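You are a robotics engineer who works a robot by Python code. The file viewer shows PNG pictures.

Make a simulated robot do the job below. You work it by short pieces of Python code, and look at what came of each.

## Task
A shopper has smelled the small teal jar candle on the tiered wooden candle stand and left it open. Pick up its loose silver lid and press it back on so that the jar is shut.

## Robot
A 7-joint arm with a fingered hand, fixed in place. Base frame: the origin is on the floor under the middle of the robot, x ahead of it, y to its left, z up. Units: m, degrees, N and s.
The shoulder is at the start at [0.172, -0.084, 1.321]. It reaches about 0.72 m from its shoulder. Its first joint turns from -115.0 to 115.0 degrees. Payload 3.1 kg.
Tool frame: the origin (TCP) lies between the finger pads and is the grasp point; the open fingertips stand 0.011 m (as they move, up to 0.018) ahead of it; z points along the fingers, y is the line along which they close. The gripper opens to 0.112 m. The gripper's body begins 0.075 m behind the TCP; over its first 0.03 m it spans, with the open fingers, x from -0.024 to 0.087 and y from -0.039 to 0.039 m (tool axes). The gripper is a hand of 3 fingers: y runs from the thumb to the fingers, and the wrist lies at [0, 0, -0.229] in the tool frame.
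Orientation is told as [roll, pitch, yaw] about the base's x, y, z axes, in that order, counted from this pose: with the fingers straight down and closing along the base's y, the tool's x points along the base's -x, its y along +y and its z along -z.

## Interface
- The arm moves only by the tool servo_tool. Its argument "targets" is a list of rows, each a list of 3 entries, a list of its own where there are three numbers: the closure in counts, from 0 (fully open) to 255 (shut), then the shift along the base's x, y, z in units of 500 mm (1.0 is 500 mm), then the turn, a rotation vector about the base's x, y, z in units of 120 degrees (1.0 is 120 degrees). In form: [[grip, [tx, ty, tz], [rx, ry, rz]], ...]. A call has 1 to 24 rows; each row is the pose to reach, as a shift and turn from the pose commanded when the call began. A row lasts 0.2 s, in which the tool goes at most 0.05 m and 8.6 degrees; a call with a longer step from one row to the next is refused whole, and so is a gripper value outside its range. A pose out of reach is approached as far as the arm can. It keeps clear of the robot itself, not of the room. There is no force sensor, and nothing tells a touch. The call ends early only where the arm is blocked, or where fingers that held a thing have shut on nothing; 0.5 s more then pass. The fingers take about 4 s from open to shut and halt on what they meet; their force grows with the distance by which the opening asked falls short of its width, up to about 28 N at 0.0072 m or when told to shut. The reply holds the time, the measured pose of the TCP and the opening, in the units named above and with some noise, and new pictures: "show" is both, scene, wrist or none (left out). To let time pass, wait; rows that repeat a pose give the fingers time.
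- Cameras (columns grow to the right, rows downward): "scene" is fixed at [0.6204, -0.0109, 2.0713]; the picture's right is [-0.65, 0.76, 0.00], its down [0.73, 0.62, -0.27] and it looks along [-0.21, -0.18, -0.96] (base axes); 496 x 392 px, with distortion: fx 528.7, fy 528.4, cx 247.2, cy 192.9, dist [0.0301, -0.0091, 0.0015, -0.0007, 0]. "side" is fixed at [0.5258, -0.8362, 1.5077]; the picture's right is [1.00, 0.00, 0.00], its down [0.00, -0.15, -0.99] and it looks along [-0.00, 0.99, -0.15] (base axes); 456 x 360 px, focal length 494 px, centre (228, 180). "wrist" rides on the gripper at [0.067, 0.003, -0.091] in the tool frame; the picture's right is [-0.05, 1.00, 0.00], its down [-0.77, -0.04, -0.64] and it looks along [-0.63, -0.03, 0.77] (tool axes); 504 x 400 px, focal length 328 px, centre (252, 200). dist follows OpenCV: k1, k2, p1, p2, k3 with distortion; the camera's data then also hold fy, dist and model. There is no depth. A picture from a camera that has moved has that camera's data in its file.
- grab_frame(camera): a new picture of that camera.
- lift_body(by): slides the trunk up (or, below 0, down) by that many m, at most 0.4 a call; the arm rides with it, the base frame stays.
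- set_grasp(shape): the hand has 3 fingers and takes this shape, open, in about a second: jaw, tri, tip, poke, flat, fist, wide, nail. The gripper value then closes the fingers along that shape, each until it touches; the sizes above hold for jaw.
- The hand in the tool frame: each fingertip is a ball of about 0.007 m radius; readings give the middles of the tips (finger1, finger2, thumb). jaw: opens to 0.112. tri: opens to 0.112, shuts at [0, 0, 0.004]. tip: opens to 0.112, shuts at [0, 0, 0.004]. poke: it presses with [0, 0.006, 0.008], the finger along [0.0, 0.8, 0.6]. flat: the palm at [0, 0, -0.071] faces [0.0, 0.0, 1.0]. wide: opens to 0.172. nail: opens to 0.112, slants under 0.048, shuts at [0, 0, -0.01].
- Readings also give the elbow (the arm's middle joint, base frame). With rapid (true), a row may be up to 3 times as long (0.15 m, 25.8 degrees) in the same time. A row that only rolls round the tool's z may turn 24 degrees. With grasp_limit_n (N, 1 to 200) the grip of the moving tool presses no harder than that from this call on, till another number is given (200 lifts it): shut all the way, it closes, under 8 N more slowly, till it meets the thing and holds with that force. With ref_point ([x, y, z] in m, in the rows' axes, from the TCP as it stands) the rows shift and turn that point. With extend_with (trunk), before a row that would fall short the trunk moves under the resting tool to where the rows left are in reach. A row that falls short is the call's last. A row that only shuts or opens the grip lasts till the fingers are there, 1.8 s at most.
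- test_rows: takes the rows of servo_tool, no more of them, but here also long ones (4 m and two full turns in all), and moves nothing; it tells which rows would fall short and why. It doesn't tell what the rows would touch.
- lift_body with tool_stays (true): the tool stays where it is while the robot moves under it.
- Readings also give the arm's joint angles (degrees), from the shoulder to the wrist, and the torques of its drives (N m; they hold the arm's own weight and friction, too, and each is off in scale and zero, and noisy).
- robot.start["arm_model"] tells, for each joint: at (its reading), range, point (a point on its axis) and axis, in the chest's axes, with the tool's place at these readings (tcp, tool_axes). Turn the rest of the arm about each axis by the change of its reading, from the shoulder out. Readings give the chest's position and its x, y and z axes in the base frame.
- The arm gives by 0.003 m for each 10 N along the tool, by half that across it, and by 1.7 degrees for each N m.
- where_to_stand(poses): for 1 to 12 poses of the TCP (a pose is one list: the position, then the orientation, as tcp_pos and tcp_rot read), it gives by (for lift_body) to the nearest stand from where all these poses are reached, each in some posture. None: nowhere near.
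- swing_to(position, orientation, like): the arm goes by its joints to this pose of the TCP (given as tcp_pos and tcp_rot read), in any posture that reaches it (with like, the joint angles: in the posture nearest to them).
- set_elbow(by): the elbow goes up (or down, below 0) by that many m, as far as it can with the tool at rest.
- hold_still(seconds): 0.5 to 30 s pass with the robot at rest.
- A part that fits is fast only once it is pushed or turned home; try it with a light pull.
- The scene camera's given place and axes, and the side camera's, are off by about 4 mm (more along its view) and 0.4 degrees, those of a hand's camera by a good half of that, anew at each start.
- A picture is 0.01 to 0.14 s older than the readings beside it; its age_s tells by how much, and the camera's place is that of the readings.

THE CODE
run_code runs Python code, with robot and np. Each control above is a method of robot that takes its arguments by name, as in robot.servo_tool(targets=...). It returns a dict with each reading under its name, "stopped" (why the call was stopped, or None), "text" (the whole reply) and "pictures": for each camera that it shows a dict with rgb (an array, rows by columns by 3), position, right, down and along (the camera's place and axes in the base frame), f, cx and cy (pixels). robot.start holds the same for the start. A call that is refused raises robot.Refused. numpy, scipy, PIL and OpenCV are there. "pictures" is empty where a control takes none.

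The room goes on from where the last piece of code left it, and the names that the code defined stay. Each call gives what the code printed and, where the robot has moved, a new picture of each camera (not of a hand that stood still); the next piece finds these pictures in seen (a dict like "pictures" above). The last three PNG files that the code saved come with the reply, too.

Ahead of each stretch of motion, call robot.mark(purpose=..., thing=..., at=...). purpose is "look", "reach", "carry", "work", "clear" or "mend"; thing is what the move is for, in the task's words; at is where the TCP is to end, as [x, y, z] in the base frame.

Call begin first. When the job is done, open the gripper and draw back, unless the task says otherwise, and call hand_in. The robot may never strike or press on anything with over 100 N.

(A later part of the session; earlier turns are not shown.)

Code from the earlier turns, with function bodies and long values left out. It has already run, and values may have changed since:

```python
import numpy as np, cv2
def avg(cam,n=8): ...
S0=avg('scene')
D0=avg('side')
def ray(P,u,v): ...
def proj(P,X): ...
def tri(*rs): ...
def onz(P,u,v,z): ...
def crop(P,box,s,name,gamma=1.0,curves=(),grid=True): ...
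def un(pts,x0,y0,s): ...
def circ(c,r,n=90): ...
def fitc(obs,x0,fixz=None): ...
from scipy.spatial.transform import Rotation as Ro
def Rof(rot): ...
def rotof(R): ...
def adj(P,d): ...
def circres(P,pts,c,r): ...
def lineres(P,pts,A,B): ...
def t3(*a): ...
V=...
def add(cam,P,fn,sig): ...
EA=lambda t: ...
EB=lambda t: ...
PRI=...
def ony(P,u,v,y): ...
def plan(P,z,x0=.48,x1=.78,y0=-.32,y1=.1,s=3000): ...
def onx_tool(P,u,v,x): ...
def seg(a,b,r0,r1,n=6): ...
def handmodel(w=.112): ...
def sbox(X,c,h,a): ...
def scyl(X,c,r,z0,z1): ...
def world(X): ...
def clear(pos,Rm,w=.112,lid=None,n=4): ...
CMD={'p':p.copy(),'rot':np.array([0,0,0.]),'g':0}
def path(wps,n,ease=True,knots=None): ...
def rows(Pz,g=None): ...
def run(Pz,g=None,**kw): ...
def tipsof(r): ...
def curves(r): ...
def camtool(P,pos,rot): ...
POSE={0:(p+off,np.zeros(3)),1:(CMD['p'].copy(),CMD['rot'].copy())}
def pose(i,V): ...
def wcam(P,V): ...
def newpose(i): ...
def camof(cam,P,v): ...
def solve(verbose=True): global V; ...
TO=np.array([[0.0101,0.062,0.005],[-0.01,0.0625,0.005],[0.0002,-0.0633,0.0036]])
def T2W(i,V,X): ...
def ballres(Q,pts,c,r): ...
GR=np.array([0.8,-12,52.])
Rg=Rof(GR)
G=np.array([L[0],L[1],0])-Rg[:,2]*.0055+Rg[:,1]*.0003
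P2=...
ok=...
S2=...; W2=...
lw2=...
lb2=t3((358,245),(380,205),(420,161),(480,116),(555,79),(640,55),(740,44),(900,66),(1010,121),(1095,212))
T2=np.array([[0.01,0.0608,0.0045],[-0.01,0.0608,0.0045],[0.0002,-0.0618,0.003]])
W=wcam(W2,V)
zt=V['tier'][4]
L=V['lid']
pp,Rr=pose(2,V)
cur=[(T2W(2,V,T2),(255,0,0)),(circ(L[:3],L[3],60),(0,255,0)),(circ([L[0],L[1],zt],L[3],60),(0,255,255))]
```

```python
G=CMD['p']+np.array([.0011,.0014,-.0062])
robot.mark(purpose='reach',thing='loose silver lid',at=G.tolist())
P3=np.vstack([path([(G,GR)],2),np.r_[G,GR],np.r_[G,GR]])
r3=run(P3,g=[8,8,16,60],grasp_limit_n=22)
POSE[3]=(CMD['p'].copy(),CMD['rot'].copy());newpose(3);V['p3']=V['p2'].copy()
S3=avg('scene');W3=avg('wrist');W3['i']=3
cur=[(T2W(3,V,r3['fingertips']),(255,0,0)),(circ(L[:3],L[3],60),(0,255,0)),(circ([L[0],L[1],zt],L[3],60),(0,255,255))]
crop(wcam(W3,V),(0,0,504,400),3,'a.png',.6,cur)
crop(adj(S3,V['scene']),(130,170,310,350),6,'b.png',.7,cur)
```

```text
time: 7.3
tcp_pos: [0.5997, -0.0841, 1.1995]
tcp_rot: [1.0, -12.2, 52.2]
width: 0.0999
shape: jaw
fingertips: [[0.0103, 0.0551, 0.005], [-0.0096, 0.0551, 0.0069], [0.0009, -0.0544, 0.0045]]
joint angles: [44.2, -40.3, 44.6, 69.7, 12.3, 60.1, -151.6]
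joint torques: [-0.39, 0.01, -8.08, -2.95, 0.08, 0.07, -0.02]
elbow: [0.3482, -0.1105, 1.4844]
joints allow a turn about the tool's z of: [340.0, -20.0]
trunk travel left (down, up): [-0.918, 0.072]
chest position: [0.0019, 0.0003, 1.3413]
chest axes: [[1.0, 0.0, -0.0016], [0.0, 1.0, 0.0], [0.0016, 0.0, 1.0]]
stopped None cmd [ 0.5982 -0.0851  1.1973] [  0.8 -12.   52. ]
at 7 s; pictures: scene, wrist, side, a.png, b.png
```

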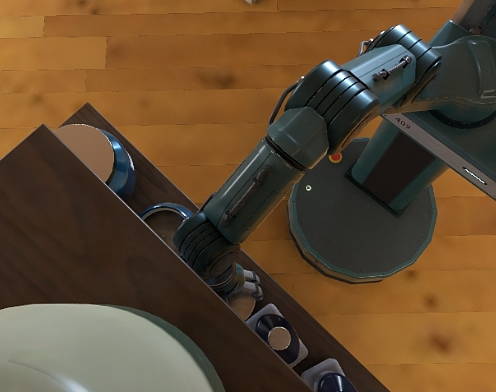

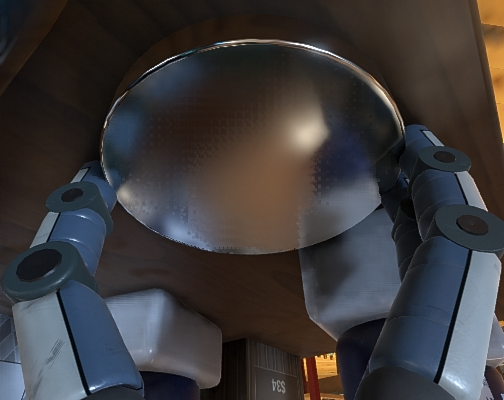

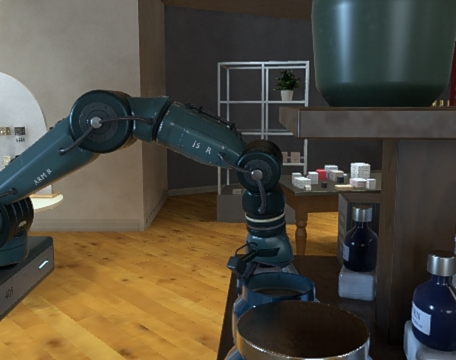

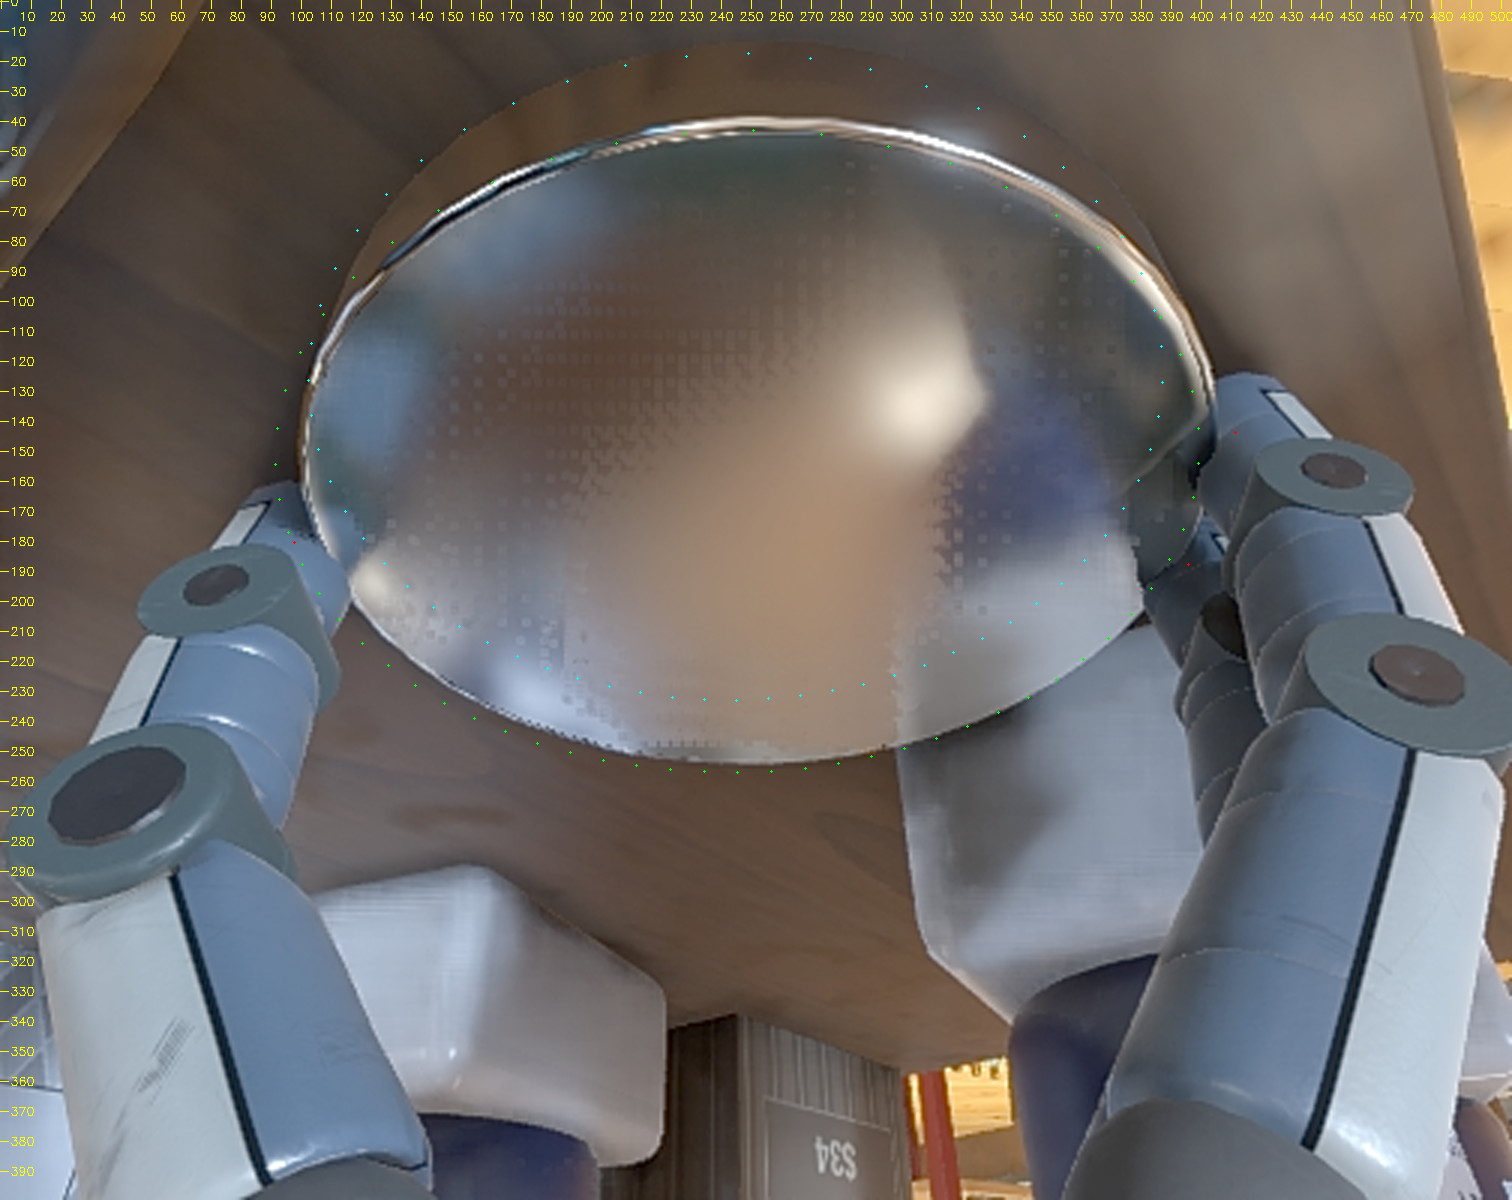

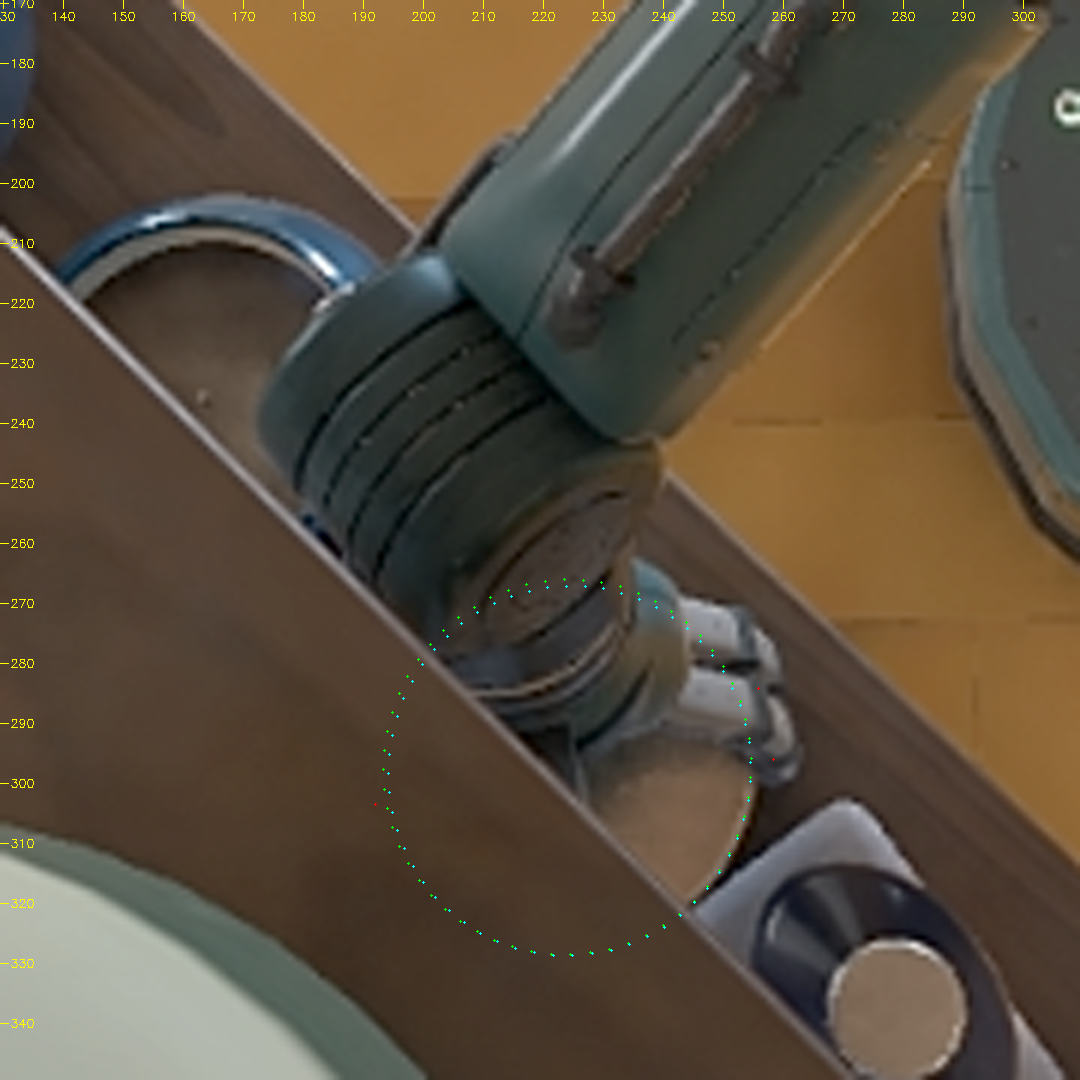

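```python
pp,Rr=pose(3,V)
lidm=np.array([np.r_[(X-pp)@Rr,.002] for X in np.vstack([circ([L[0]-.002,L[1]+.001,zt+.001],L[3]-.002,36),circ([L[0]-.002,L[1]+.001,L[2]-.002],L[3]-.002,36)])])
J=V['jar'];PR=np.array([.8,-12,3.])
HP=np.array([J[0]+.0005,J[1]-.002,J[2]+.0133+.010])
P4=path([(G+[-.004,-.004,.016],[.8,-12,49.5]),([.575,-.094,1.262],[.8,-12,33]),([.574,-.128,1.305],[.8,-12,18]),(HP+[-.004,.025,.005],[.8,-12,6]),(HP,PR)],17)
ok=True
for i,q in enumerate(P4):
    c=clear(q[:3],Rof(q[3:]),w=.1,lid=lidm,n=3);print(np.round(q,4),c);ok&=(c[0][0]>.007 or (i<3 and c[0][0]>.001 and c[1][0]>.007))
print(robot.test_rows(targets=rows(P4))['text'],ok)
if ok:
    robot.mark(purpose='carry',thing='silver lid to the small teal jar candle',at=[float(J[0]),float(J[1]),float(J[2]+.003)])
    r4=run(P4)
    POSE[4]=(CMD['p'].copy(),CMD['rot'].copy());newpose(4)
    S4=avg('scene');W4=avg('wrist');D4=avg('side');W4['i']=4
    crop(W4,(0,0,504,400),3,'a.png',.6)
    crop(S4,(110,180,230,300),9,'b.png',.7)
    crop(D4,(215,220,335,320),11,'c.png',.7)
```

```text
[  0.5963  -0.0874   1.2055   0.8    -12.      50.8462] [(0.0025, 'lid', 'plinth'), (0.0118, 'f2', 'plinth'), (0.0142, 'cam', 'jar')]
[  0.5936  -0.0894   1.2151   0.8    -12.      49.0989] [(0.005, 'lid', 'plinth'), (0.013, 'f2', 'plinth'), (0.0145, 'wrist', 'top')]
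[  0.5901  -0.0904   1.2243   0.8    -12.      46.7389] [(0.0068, 'lid', 'plinth'), (0.013, 'f2', 'plinth'), (0.0133, 'wrist', 'top')]
[  0.5856  -0.0912   1.2336   0.8    -12.      43.8294] [(0.0087, 'lid', 'plinth'), (0.0136, 'f2', 'plinth'), (0.0138, 'lid', 'jar')]
[  0.5809  -0.0918   1.2427   0.8    -12.      40.4551] [(0.011, 'lid', 'plinth'), (0.0129, 'th', 'jar'), (0.0137, 'lid', 'jar')]
[  0.5769  -0.0926   1.252    0.8    -12.      36.7496] [(0.0103, 'th', 'jar'), (0.0133, 'lid', 'jar'), (0.0177, 'lid', 'plinth')]
[  0.575   -0.0941   1.2623   0.8    -12.      32.8905] [(0.0085, 'th', 'jar'), (0.0122, 'lid', 'jar'), (0.0205, 'lid', 'bottle')]
[  0.5746  -0.0986   1.2759   0.8    -12.      28.9703] [(0.0123, 'th', 'jar'), (0.0153, 'lid', 'jar'), (0.0246, 'f2', 'bottle')]
[  0.5742  -0.1072   1.2907   0.8    -12.      25.0098] [(0.0064, 'th', 'jar'), (0.014, 'lid', 'jar'), (0.0289, 'f2', 'bottle')]
[  0.574   -0.1183   1.3017   0.8    -12.      21.0896] [(0.0124, 'lid', 'jar'), (0.013, 'th', 'jar'), (0.0312, 'neck', 'top')]
[  0.5741  -0.1304   1.305    0.8    -12.      17.282 ] [(0.0149, 'lid', 'jar'), (0.0162, 'th', 'jar'), (0.0309, 'neck', 'top')]
[  0.577   -0.1467   1.305    0.8    -12.      13.4787] [(0.0148, 'lid', 'jar'), (0.0162, 'th', 'jar'), (0.0279, 'neck', 'top')]
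[  0.5816  -0.1653   1.305    0.8    -12.       9.9961] [(0.0148, 'lid', 'jar'), (0.0162, 'th', 'jar'), (0.0229, 'neck', 'top')]
[  0.5858  -0.1826   1.3049   0.8    -12.       7.1874] [(0.0147, 'lid', 'jar'), (0.0161, 'th', 'jar'), (0.0183, 'neck', 'top')]
[  0.5885  -0.1966   1.3044   0.8    -12.       5.1864] [(0.0141, 'lid', 'jar'), (0.0153, 'neck', 'top'), (0.0156, 'th', 'jar')]
[  0.5903  -0.2078   1.302    0.8    -12.       3.8415] [(0.0117, 'lid', 'jar'), (0.0131, 'neck', 'top'), (0.0139, 'th', 'jar')]
[  0.5914  -0.2156   1.2999   0.8    -12.       3.    ] [(0.0097, 'lid', 'jar'), (0.0118, 'neck', 'top'), (0.0132, 'f1', 'jar')]
every row is in reach
fingertips at the last pose, as now bent (base frame): [[0.579, -0.161, 1.293], [0.599, -0.16, 1.297], [0.595, -0.269, 1.294]] False
at 7 s; pictures: scene, wrist, side
```

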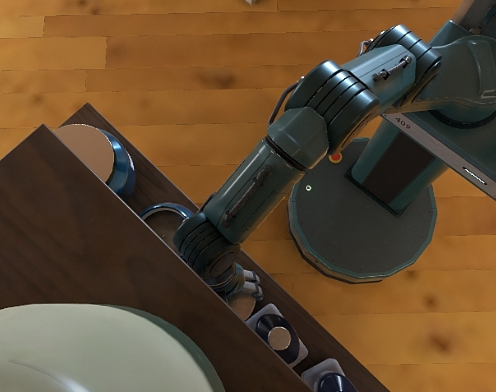

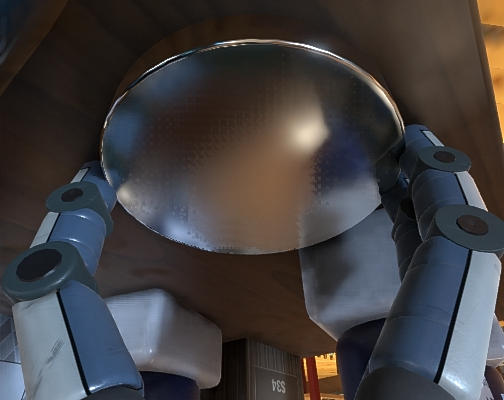

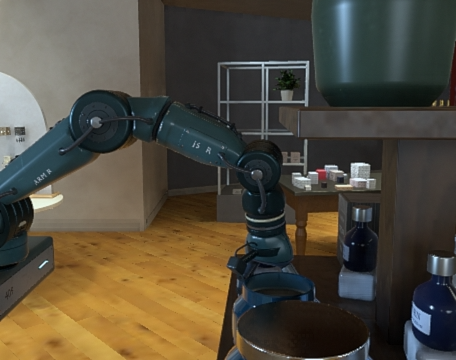

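```python
P4=path([(G+[-.004,-.004,.016],[.8,-12,49.5]),([.577,-.091,1.266],[.8,-12,35]),([.576,-.118,1.308],[.8,-12,20]),(HP+[-.004,.025,.006],[.8,-12,6]),(HP,PR)],16)
ok=True
for i,q in enumerate(P4):
    c=clear(q[:3],Rof(q[3:]),w=.1,lid=lidm,n=2);print(np.round(q,4),c);ok&=(c[0][0]>.007 or (i<3 and c[0][0]>.001 and c[1][0]>.007))
if ok:
    robot.mark(purpose='carry',thing='silver lid to the small teal jar candle',at=[float(J[0]),float(J[1]),float(J[2]+.003)])
    r4=run(P4)
    POSE[4]=(CMD['p'].copy(),CMD['rot'].copy());newpose(4)
    S4=avg('scene');W4=avg('wrist');D4=avg('side');W4['i']=4
    crop(W4,(0,0,504,400),3,'a.png',.6)
    crop(S4,(110,180,230,300),9,'b.png',.7)
    crop(D4,(215,220,335,320),11,'c.png',.7)
```

```text
[  0.5961  -0.0876   1.2059   0.8    -12.      50.7557] [(0.0028, 'lid', 'plinth'), (0.0121, 'f2', 'plinth')]
[  0.5932  -0.0893   1.2166   0.8    -12.      48.8319] [(0.005, 'lid', 'plinth'), (0.0128, 'f2', 'plinth')]
[  0.5892  -0.0898   1.2281   0.8    -12.      46.2126] [(0.0065, 'lid', 'plinth'), (0.0122, 'f2', 'plinth')]
[  0.5843  -0.0901   1.2403   0.8    -12.      42.9767] [(0.0081, 'lid', 'plinth'), (0.015, 'lid', 'jar')]
[  0.5796  -0.0904   1.2526   0.8    -12.      39.2593] [(0.0151, 'lid', 'jar'), (0.0152, 'th', 'jar')]
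[  0.577   -0.0909   1.2651   0.8    -12.      35.2724] [(0.0145, 'th', 'jar'), (0.0154, 'lid', 'jar')]
[  0.5766  -0.0939   1.2795   0.8    -12.      31.1703] [(0.0193, 'th', 'jar'), (0.0201, 'lid', 'bottle')]
[  0.5762  -0.101    1.2947   0.8    -12.      26.9718] [(0.0149, 'th', 'jar'), (0.0205, 'lid', 'jar')]
[  0.576   -0.1107   1.3055   0.8    -12.      22.7733] [(0.0175, 'th', 'jar'), (0.0191, 'lid', 'jar')]
[  0.5762  -0.1221   1.308    0.8    -12.      18.6462] [(0.0179, 'lid', 'jar'), (0.0192, 'th', 'jar')]
[  0.5786  -0.1398   1.3077   0.8    -12.      14.4897] [(0.0176, 'lid', 'jar'), (0.0189, 'th', 'jar')]
[  0.5822  -0.1605   1.3072   0.8    -12.      10.6865] [(0.017, 'lid', 'jar'), (0.0184, 'th', 'jar')]
[  0.5856  -0.1798   1.3064   0.8    -12.       7.5981] [(0.0162, 'lid', 'jar'), (0.0177, 'th', 'jar')]
[  0.5882  -0.1952   1.3054   0.8    -12.       5.3773] [(0.0151, 'lid', 'jar'), (0.0154, 'neck', 'top')]
[  0.5901  -0.2072   1.3024   0.8    -12.       3.9075] [(0.0121, 'lid', 'jar'), (0.0133, 'neck', 'top')]
[  0.5914  -0.2156   1.2999   0.8    -12.       3.    ] [(0.0097, 'lid', 'jar'), (0.0118, 'neck', 'top')]
time: 11.1
tcp_pos: [0.5921, -0.215, 1.2995]
tcp_rot: [0.7, -12.1, 3.1]
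width: 0.0983
shape: jaw
fingertips: [[0.0103, 0.0551, 0.005], [-0.0102, 0.0554, 0.0054], [0.0009, -0.0544, 0.0045]]
joint angles: [42.0, -23.4, 37.0, 57.6, 5.3, 74.3, -112.7]
joint torques: [-0.7, 0.25, -8.51, -3.43, 0.11, -0.08, 0.03]
elbow: [0.3225, -0.145, 1.5078]
joints allow a turn about the tool's z of: [300.0, -60.0]
trunk travel left (down, up): [-0.918, 0.072]
chest position: [0.0021, -0.0003, 1.3412]
chest axes: [[1.0, 0.0, -0.0017], [0.0, 1.0, 0.0005], [0.0017, -0.0005, 1.0]]
stopped None cmd [ 0.5914 -0.2156  1.2999] [  0.8 -12.    3. ]
at 11 s; pictures: scene, wrist, side, a.png, b.png, c.png
```

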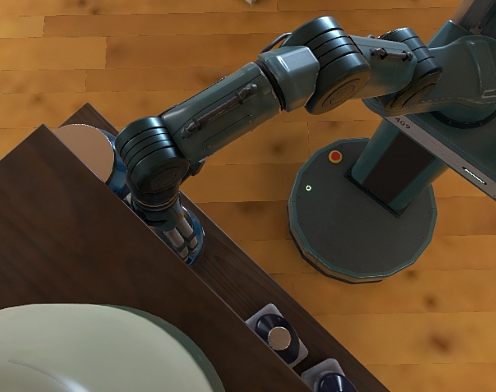

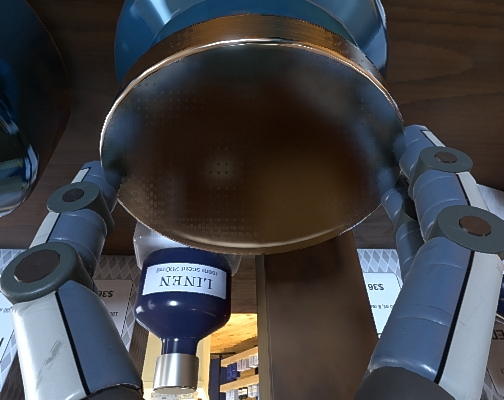

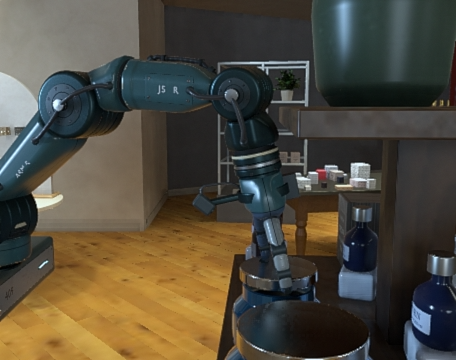

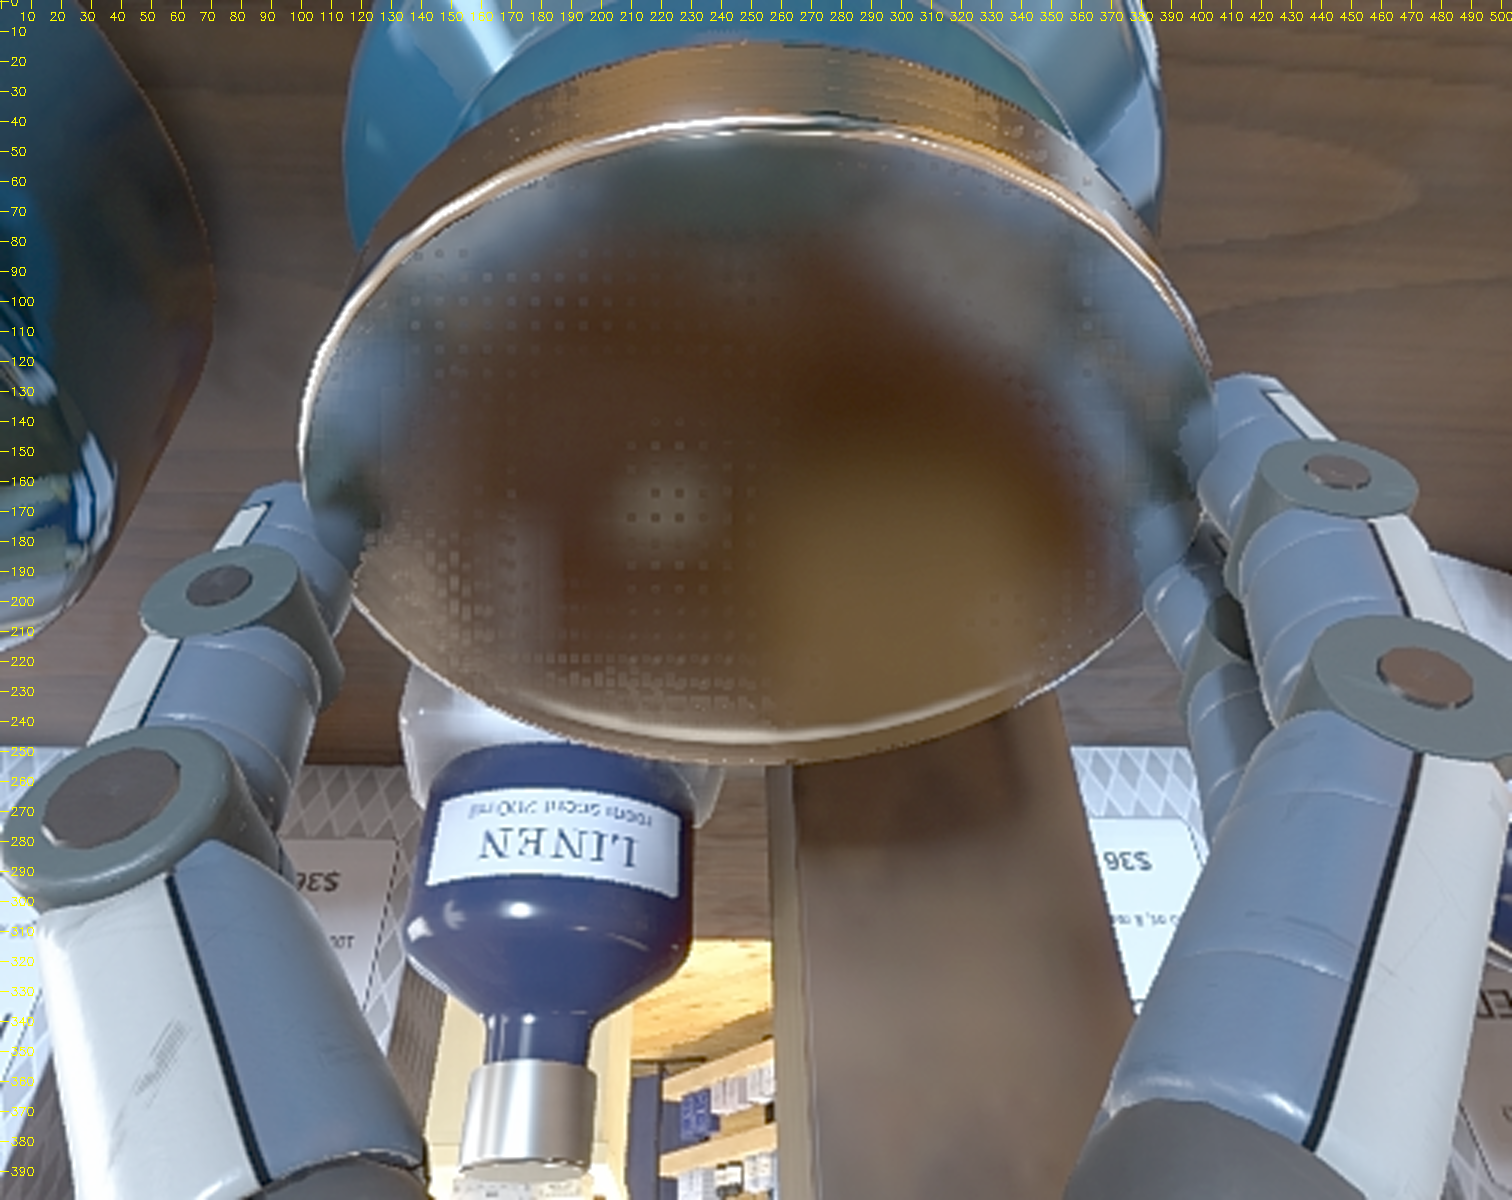

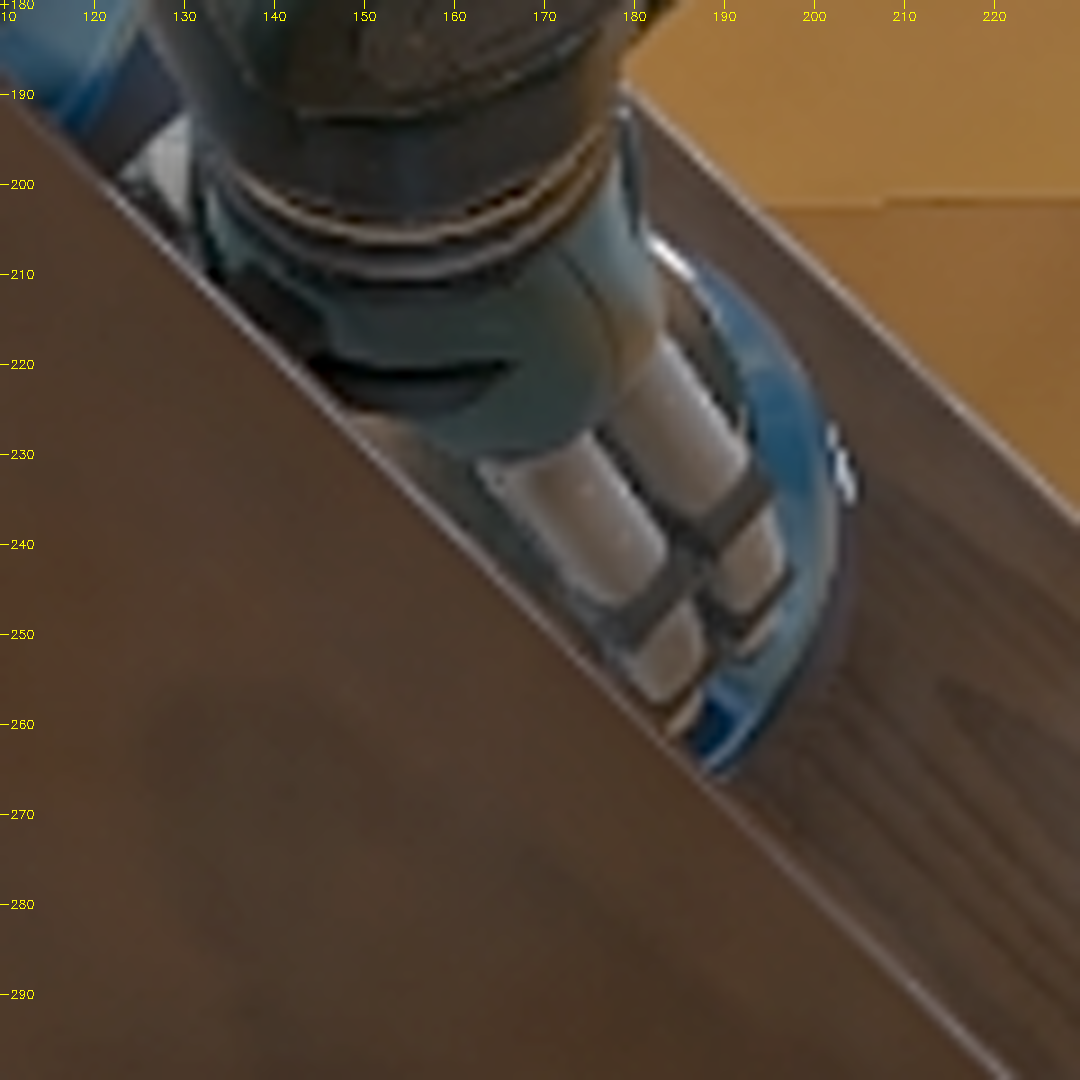

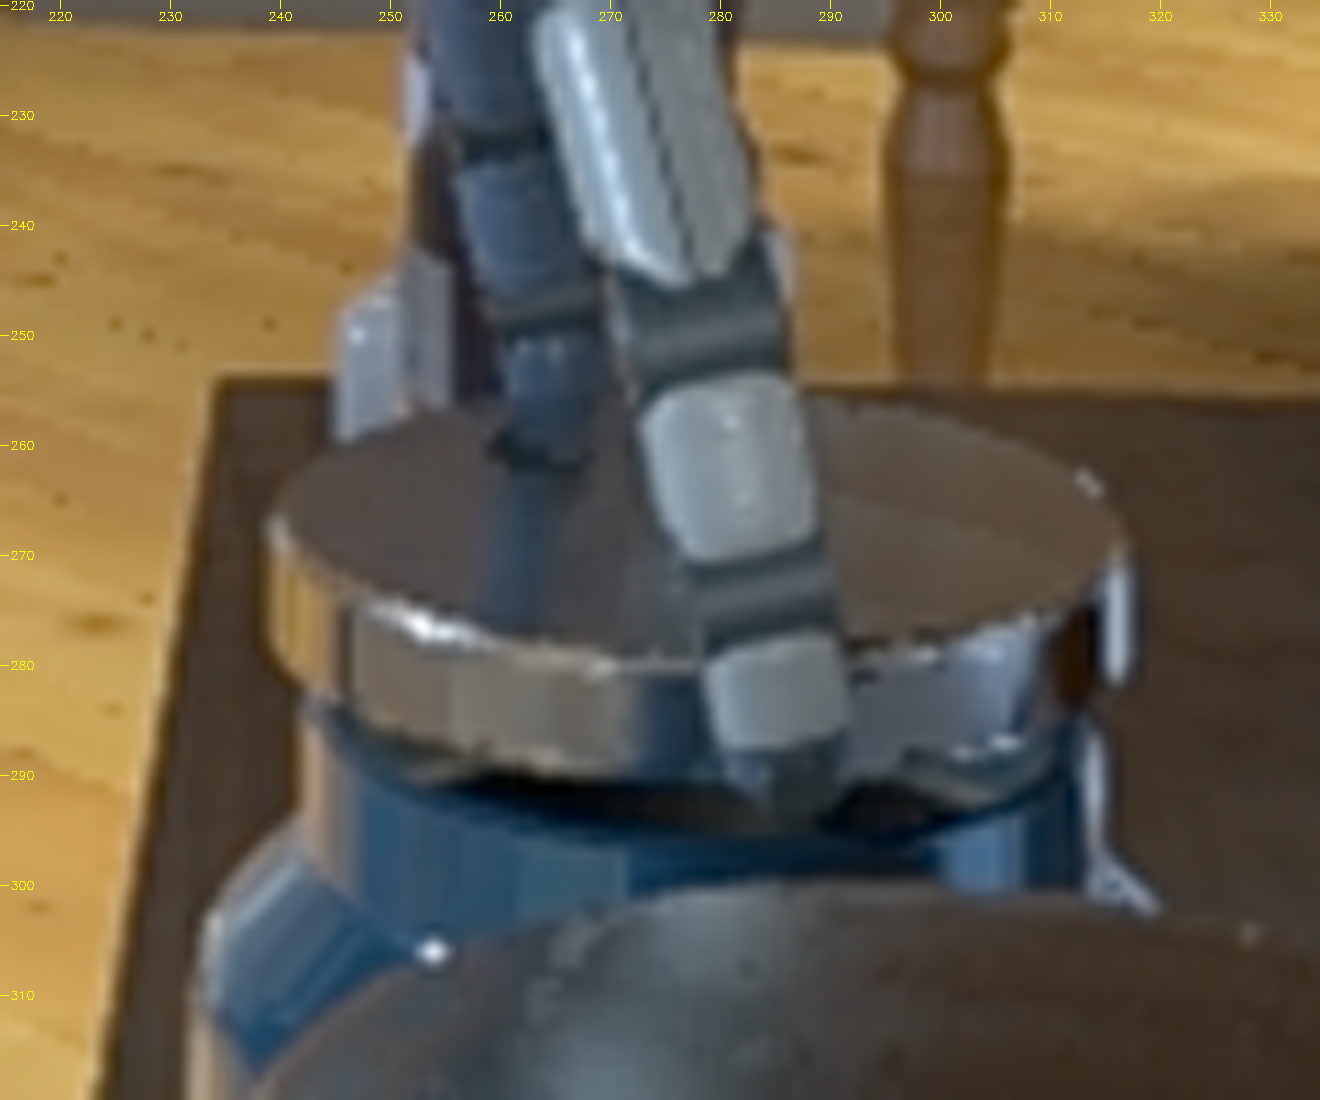

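```python
def cres(P,pts,c,r,Rl):
    out=[];n=Rl[:,2]
    for u,v in pts:
        o,d=ray(P,u,v);X=(o+d*((c-o)@n)/(d@n)-c)@Rl;a=np.arctan2(X[1],X[0])
        q=proj(P,np.array([c+Rl@[r*np.cos(a+e),r*np.sin(a+e),0] for e in(0,1e-3)]))
        t=q[1]-q[0];t/=np.linalg.norm(t);out.append(t[0]*(v-q[0,1])-t[1]*(u-q[0,0]))
    return np.array(out)
RL=lambda l:Ro.from_rotvec([l[3],l[4],0]).as_matrix()
hl=lambda V:V['lid'][2]-V['tier'][4]
V['l4']=np.array([.5905,-.2136,1.299,0,0]);V['nb']=np.array([1.26]);V['sh']=np.array([1.246,.058])
t4=t3((760,121),(660,128),(570,152),(490,183),(440,216),(385,265),(345,315),(312,390),(303,460),(313,525),(355,600),(420,665),(510,717),(640,755),(760,765),(880,753),(1030,700),(1110,645),(1185,548),(1212,400),(1190,322),(1150,270),(1095,217),(1020,172),(940,141),(860,125))
b4=t3((400,200),(450,150),(520,104),(590,72),(670,50),(770,41),(860,48),(940,67),(1010,98),(1075,145))
nb4=t3((452,140),(490,87),(540,45),(600,12),(930,10),(985,42),(1035,88),(1070,135))
sh4=t3((374,10),(352,70),(342,150),(347,210),(1143,10),(1160,70),(1167,140),(1163,200))
add('wrist',W4,lambda Q,V:cres(Q,t4,V['l4'][:3],V['lid'][3]-.0004,RL(V['l4'])),1.)
add('wrist',W4,lambda Q,V:cres(Q,b4,V['l4'][:3]-RL(V['l4'])[:,2]*hl(V),V['lid'][3],RL(V['l4'])),1.)
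add('wrist',W4,lambda Q,V:circres(Q,nb4,np.r_[V['jar'][:2],V['nb']],V['jar'][3]+.0004),1.)
add('wrist',W4,lambda Q,V:circres(Q,sh4,np.r_[V['jar'][:2],V['sh'][0]],V['sh'][1]),1.)
dt4=un([(300,478),(350,443),(450,410),(850,402),(950,420),(1085,483),(1030,622),(925,654),(600,667),(430,627),(330,580)],215,220,11)
db4=un([(300,690),(400,735),(520,768),(640,783),(860,778),(1010,745)],215,220,11)
add('side',D4,lambda Q,V:cres(Q,dt4,V['l4'][:3],V['lid'][3]-.0004,RL(V['l4'])),.5)
add('side',D4,lambda Q,V:cres(Q,db4,V['l4'][:3]-RL(V['l4'])[:,2]*hl(V),V['lid'][3],RL(V['l4'])),.6)
def ext(Q,c,r): q=proj(Q,circ(c,r,360))[:,0];return np.array([q.min(),q.max()])
add('side',D4,lambda Q,V:ext(Q,V['l4'][:3]-[0,0,.006],V['lid'][3])-(215+np.array([266,1133])/11-.5),.25)
add('side',D4,lambda Q,V:ext(Q,V['jar'][:3]-[0,0,.007],V['jar'][3]+.0004)-(215+np.array([300,1104])/11-.5),.25)
add('side',D4,lambda Q,V:ext(Q,np.r_[V['jar'][:2],1.24],V['sh'][1])[:1]-(215+190/11-.5),.4)
solve()
print('lid - jar',V['l4'][:3]-V['jar'][:3],'tilt',np.degrees(V['l4'][3:]),'h',hl(V))
l=V['l4'];J=V['jar']
cur=[((circ([0,0,0],V['lid'][3],60))@RL(l).T+l[:3],(0,255,0)),((circ([0,0,-hl(V)],V['lid'][3],60))@RL(l).T+l[:3],(0,255,255)),(circ(J[:3],J[3],60),(255,0,255)),(circ([*J[:2],V['nb'][0]],J[3],60),(255,0,0)),(circ([*J[:2],V['sh'][0]],V['sh'][1],60),(255,255,0))]
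crop(wcam(W4,V),(0,0,504,300),3,'a.png',.6,cur)
crop(adj(D4,V['side']),(215,220,335,320),11,'c.png',.7,cur)
```

```text
scene [-0.0009  0.0004 -0.0107 -0.0066 -0.005   0.0006] +- [0.0022 0.0021 0.003  0.0027 0.0027 0.0026]
side [ 0.0021 -0.0011  0.0081 -0.0012 -0.0023 -0.0003] +- [0.0018 0.0015 0.0026 0.0019 0.0024 0.0026]
wrist [ 0.0011 -0.0009 -0.0014 -0.0011  0.0013  0.0002] +- [0.0005 0.0005 0.0005 0.0021 0.0023 0.0021]
lid [ 0.5985 -0.085   1.1984  0.0502] +- [0.0007 0.0006 0.0009 0.0002]
jar [ 0.5913 -0.2136  1.277   0.0464] +- [0.0006 0.0006 0.0007 0.0002]
cap [0.5948 0.0198 1.3337] +- [0.0008 0.0008 0.0009]
tier [ 0.5382  0.2118  0.4936 -0.5116  1.1852] +- [0.0012 0.0017 0.0014 0.0024 0.0009]
top [ 0.5923 -0.3535  0.622   0.1265  1.502 ] +- [0.001  0.0019 0.0049 0.0609 0.0011]
wickz [1.2593] +- [0.0016]
p0 [ 0.0008  0.0001 -0.0007 -0.0022 -0.0003 -0.0005] +- [0.0007 0.0006 0.0007 0.0024 0.0023 0.0026]
p1 [0.0005 0.0008 0.0002 0.0034 0.0024 0.0018] +- [0.0005 0.0005 0.0005 0.003  0.0029 0.0032]
rb [ 0.0002 -0.0002] +- [0.0003 0.0003]
p2 [-0.0004  0.      0.0002  0.0028  0.0023 -0.0002] +- [0.0006 0.0005 0.0006 0.0031 0.003  0.0035]
p3 [ 0.  0. -0. -0.  0.  0.] +- [0.0006 0.0006 0.0006 0.0025 0.0025 0.0025]
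p4 [-0.0006 -0.0006  0.0001 -0.001  -0.0004  0.    ] +- [0.0005 0.0005 0.0005 0.0023 0.0024 0.0025]
l4 [ 0.5907 -0.2145  1.2999  0.0005 -0.0093] +- [0.0006 0.0006 0.0006 0.004  0.0043]
nb [1.2604] +- [0.0014]
sh [1.2417 0.06  ] +- [0.0015 0.0004]
[0.7, 0.9, 0.5, 0.5, 0.9, 1.8, 0.7, 0.3, 0.8, 0.7, 0.8, 1.2, 0.1, 0.3, 0.2, 0.4, 0.7, 0.8, 0.3, 0.3, 0.2, 0.9, 0.4, 0.6, 0.6, 0.6, 0.7, 0.2, 0.9, 0.6, 0.5, 0.3, 0.3, 0.5, 0.7, 0.4, 0.3, 0.7, 0.5, 1.1, 1.2, 0.2, 1.0, 0.7, 0.5, 0.6, 0.7, 0.4, 0.5, 0.0, 0.6]
lid - jar [-0.00059734 -0.00085182  0.02295995] tilt [ 0.02649628 -0.53314411] h 0.0131785812466092
at 11 s; pictures: a.png, c.png
```

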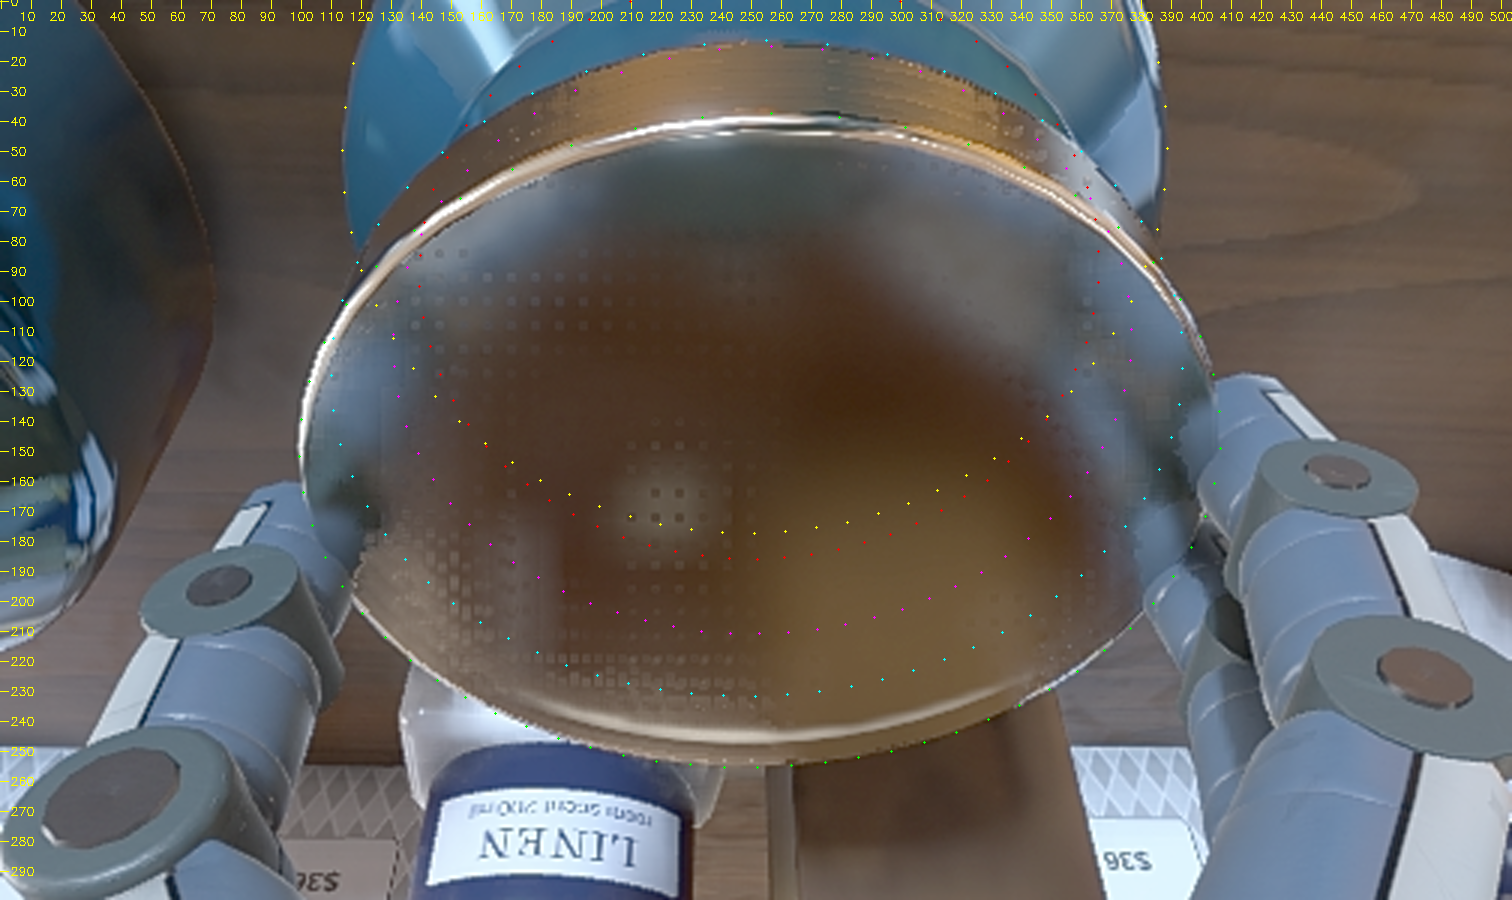

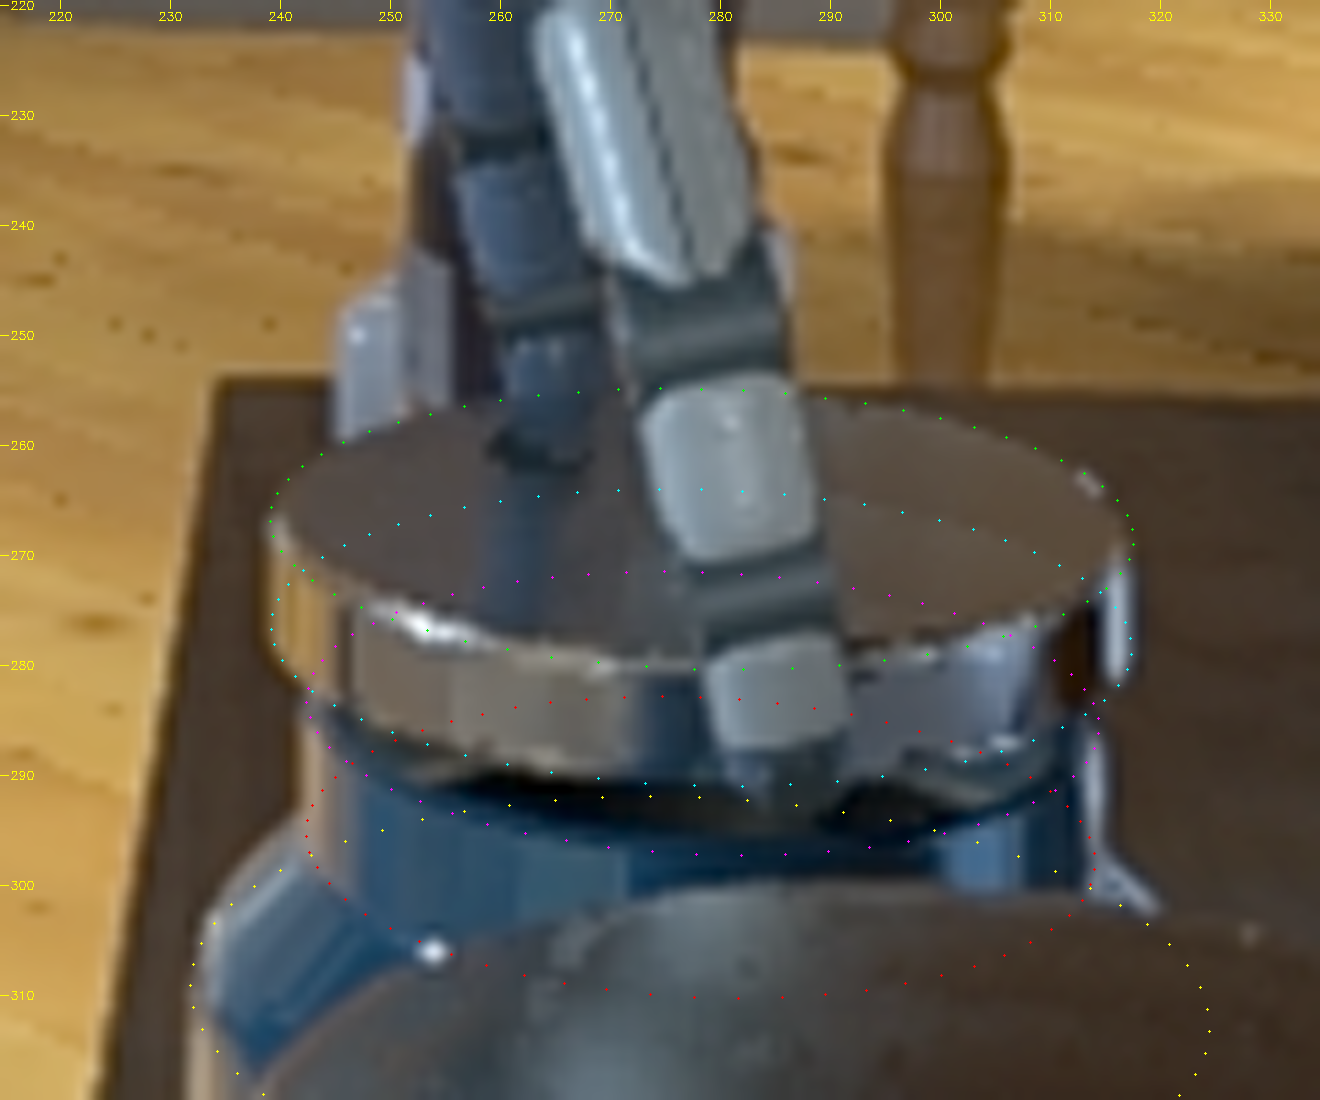

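```python
PR=np.array([.8,-11.6,3.]);Q0=CMD['p']+[.0006,.0008,0]
SET=Q0+[0,0,-.021]
robot.mark(purpose='carry',thing='silver lid onto the small teal jar candle',at=SET.tolist())
P5=np.array([np.r_[Q0+[0,0,-d],PR] for d in(.003,.007,.0105,.014,.017,.0195,.021)])
r5=run(P5)
def look(i):
    POSE[i]=(CMD['p'].copy(),CMD['rot'].copy());V['p%d'%i]=V['p4'].copy()
    Wn=avg('wrist');Dn=avg('side');Wn['i']=i
    cur=[(circ(J[:3],J[3],60),(255,0,255)),(circ([*J[:2],V['nb'][0]],J[3],60),(255,0,0)),(circ([*J[:2],V['sh'][0]],V['sh'][1],60),(255,255,0)),(circ(J[:3]+[0,0,.002],V['lid'][3],60),(0,255,0))]
    crop(wcam(Wn,V),(0,0,504,300),3,'a.png',.6,cur)
    crop(adj(Dn,V['side']),(215,220,335,320),11,'c.png',.7,cur[3:])
    return Wn,Dn
W5,D5=look(5)
```

```text
time: 12.8
tcp_pos: [0.592, -0.2154, 1.2788]
tcp_rot: [0.9, -11.6, 3.0]
width: 0.0983
shape: jaw
fingertips: [[0.0103, 0.0551, 0.005], [-0.0097, 0.0545, 0.0061], [0.0009, -0.0544, 0.0045]]
joint angles: [42.7, -24.5, 38.0, 61.0, 5.2, 70.5, -112.6]
joint torques: [0.3, -0.53, -7.6, -2.2, 0.03, 0.25, 0.05]
elbow: [0.3267, -0.1476, 1.5085]
joints allow a turn about the tool's z of: [300.0, -60.0]
trunk travel left (down, up): [-0.918, 0.072]
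chest position: [0.002, -0.0002, 1.3413]
chest axes: [[1.0, 0.0, -0.0016], [0.0, 1.0, 0.0004], [0.0016, -0.0004, 1.0]]
stopped None cmd [ 0.592  -0.2148  1.2789] [  0.8 -11.6   3. ]
at 13 s; pictures: scene, wrist, side, a.png, c.png
```

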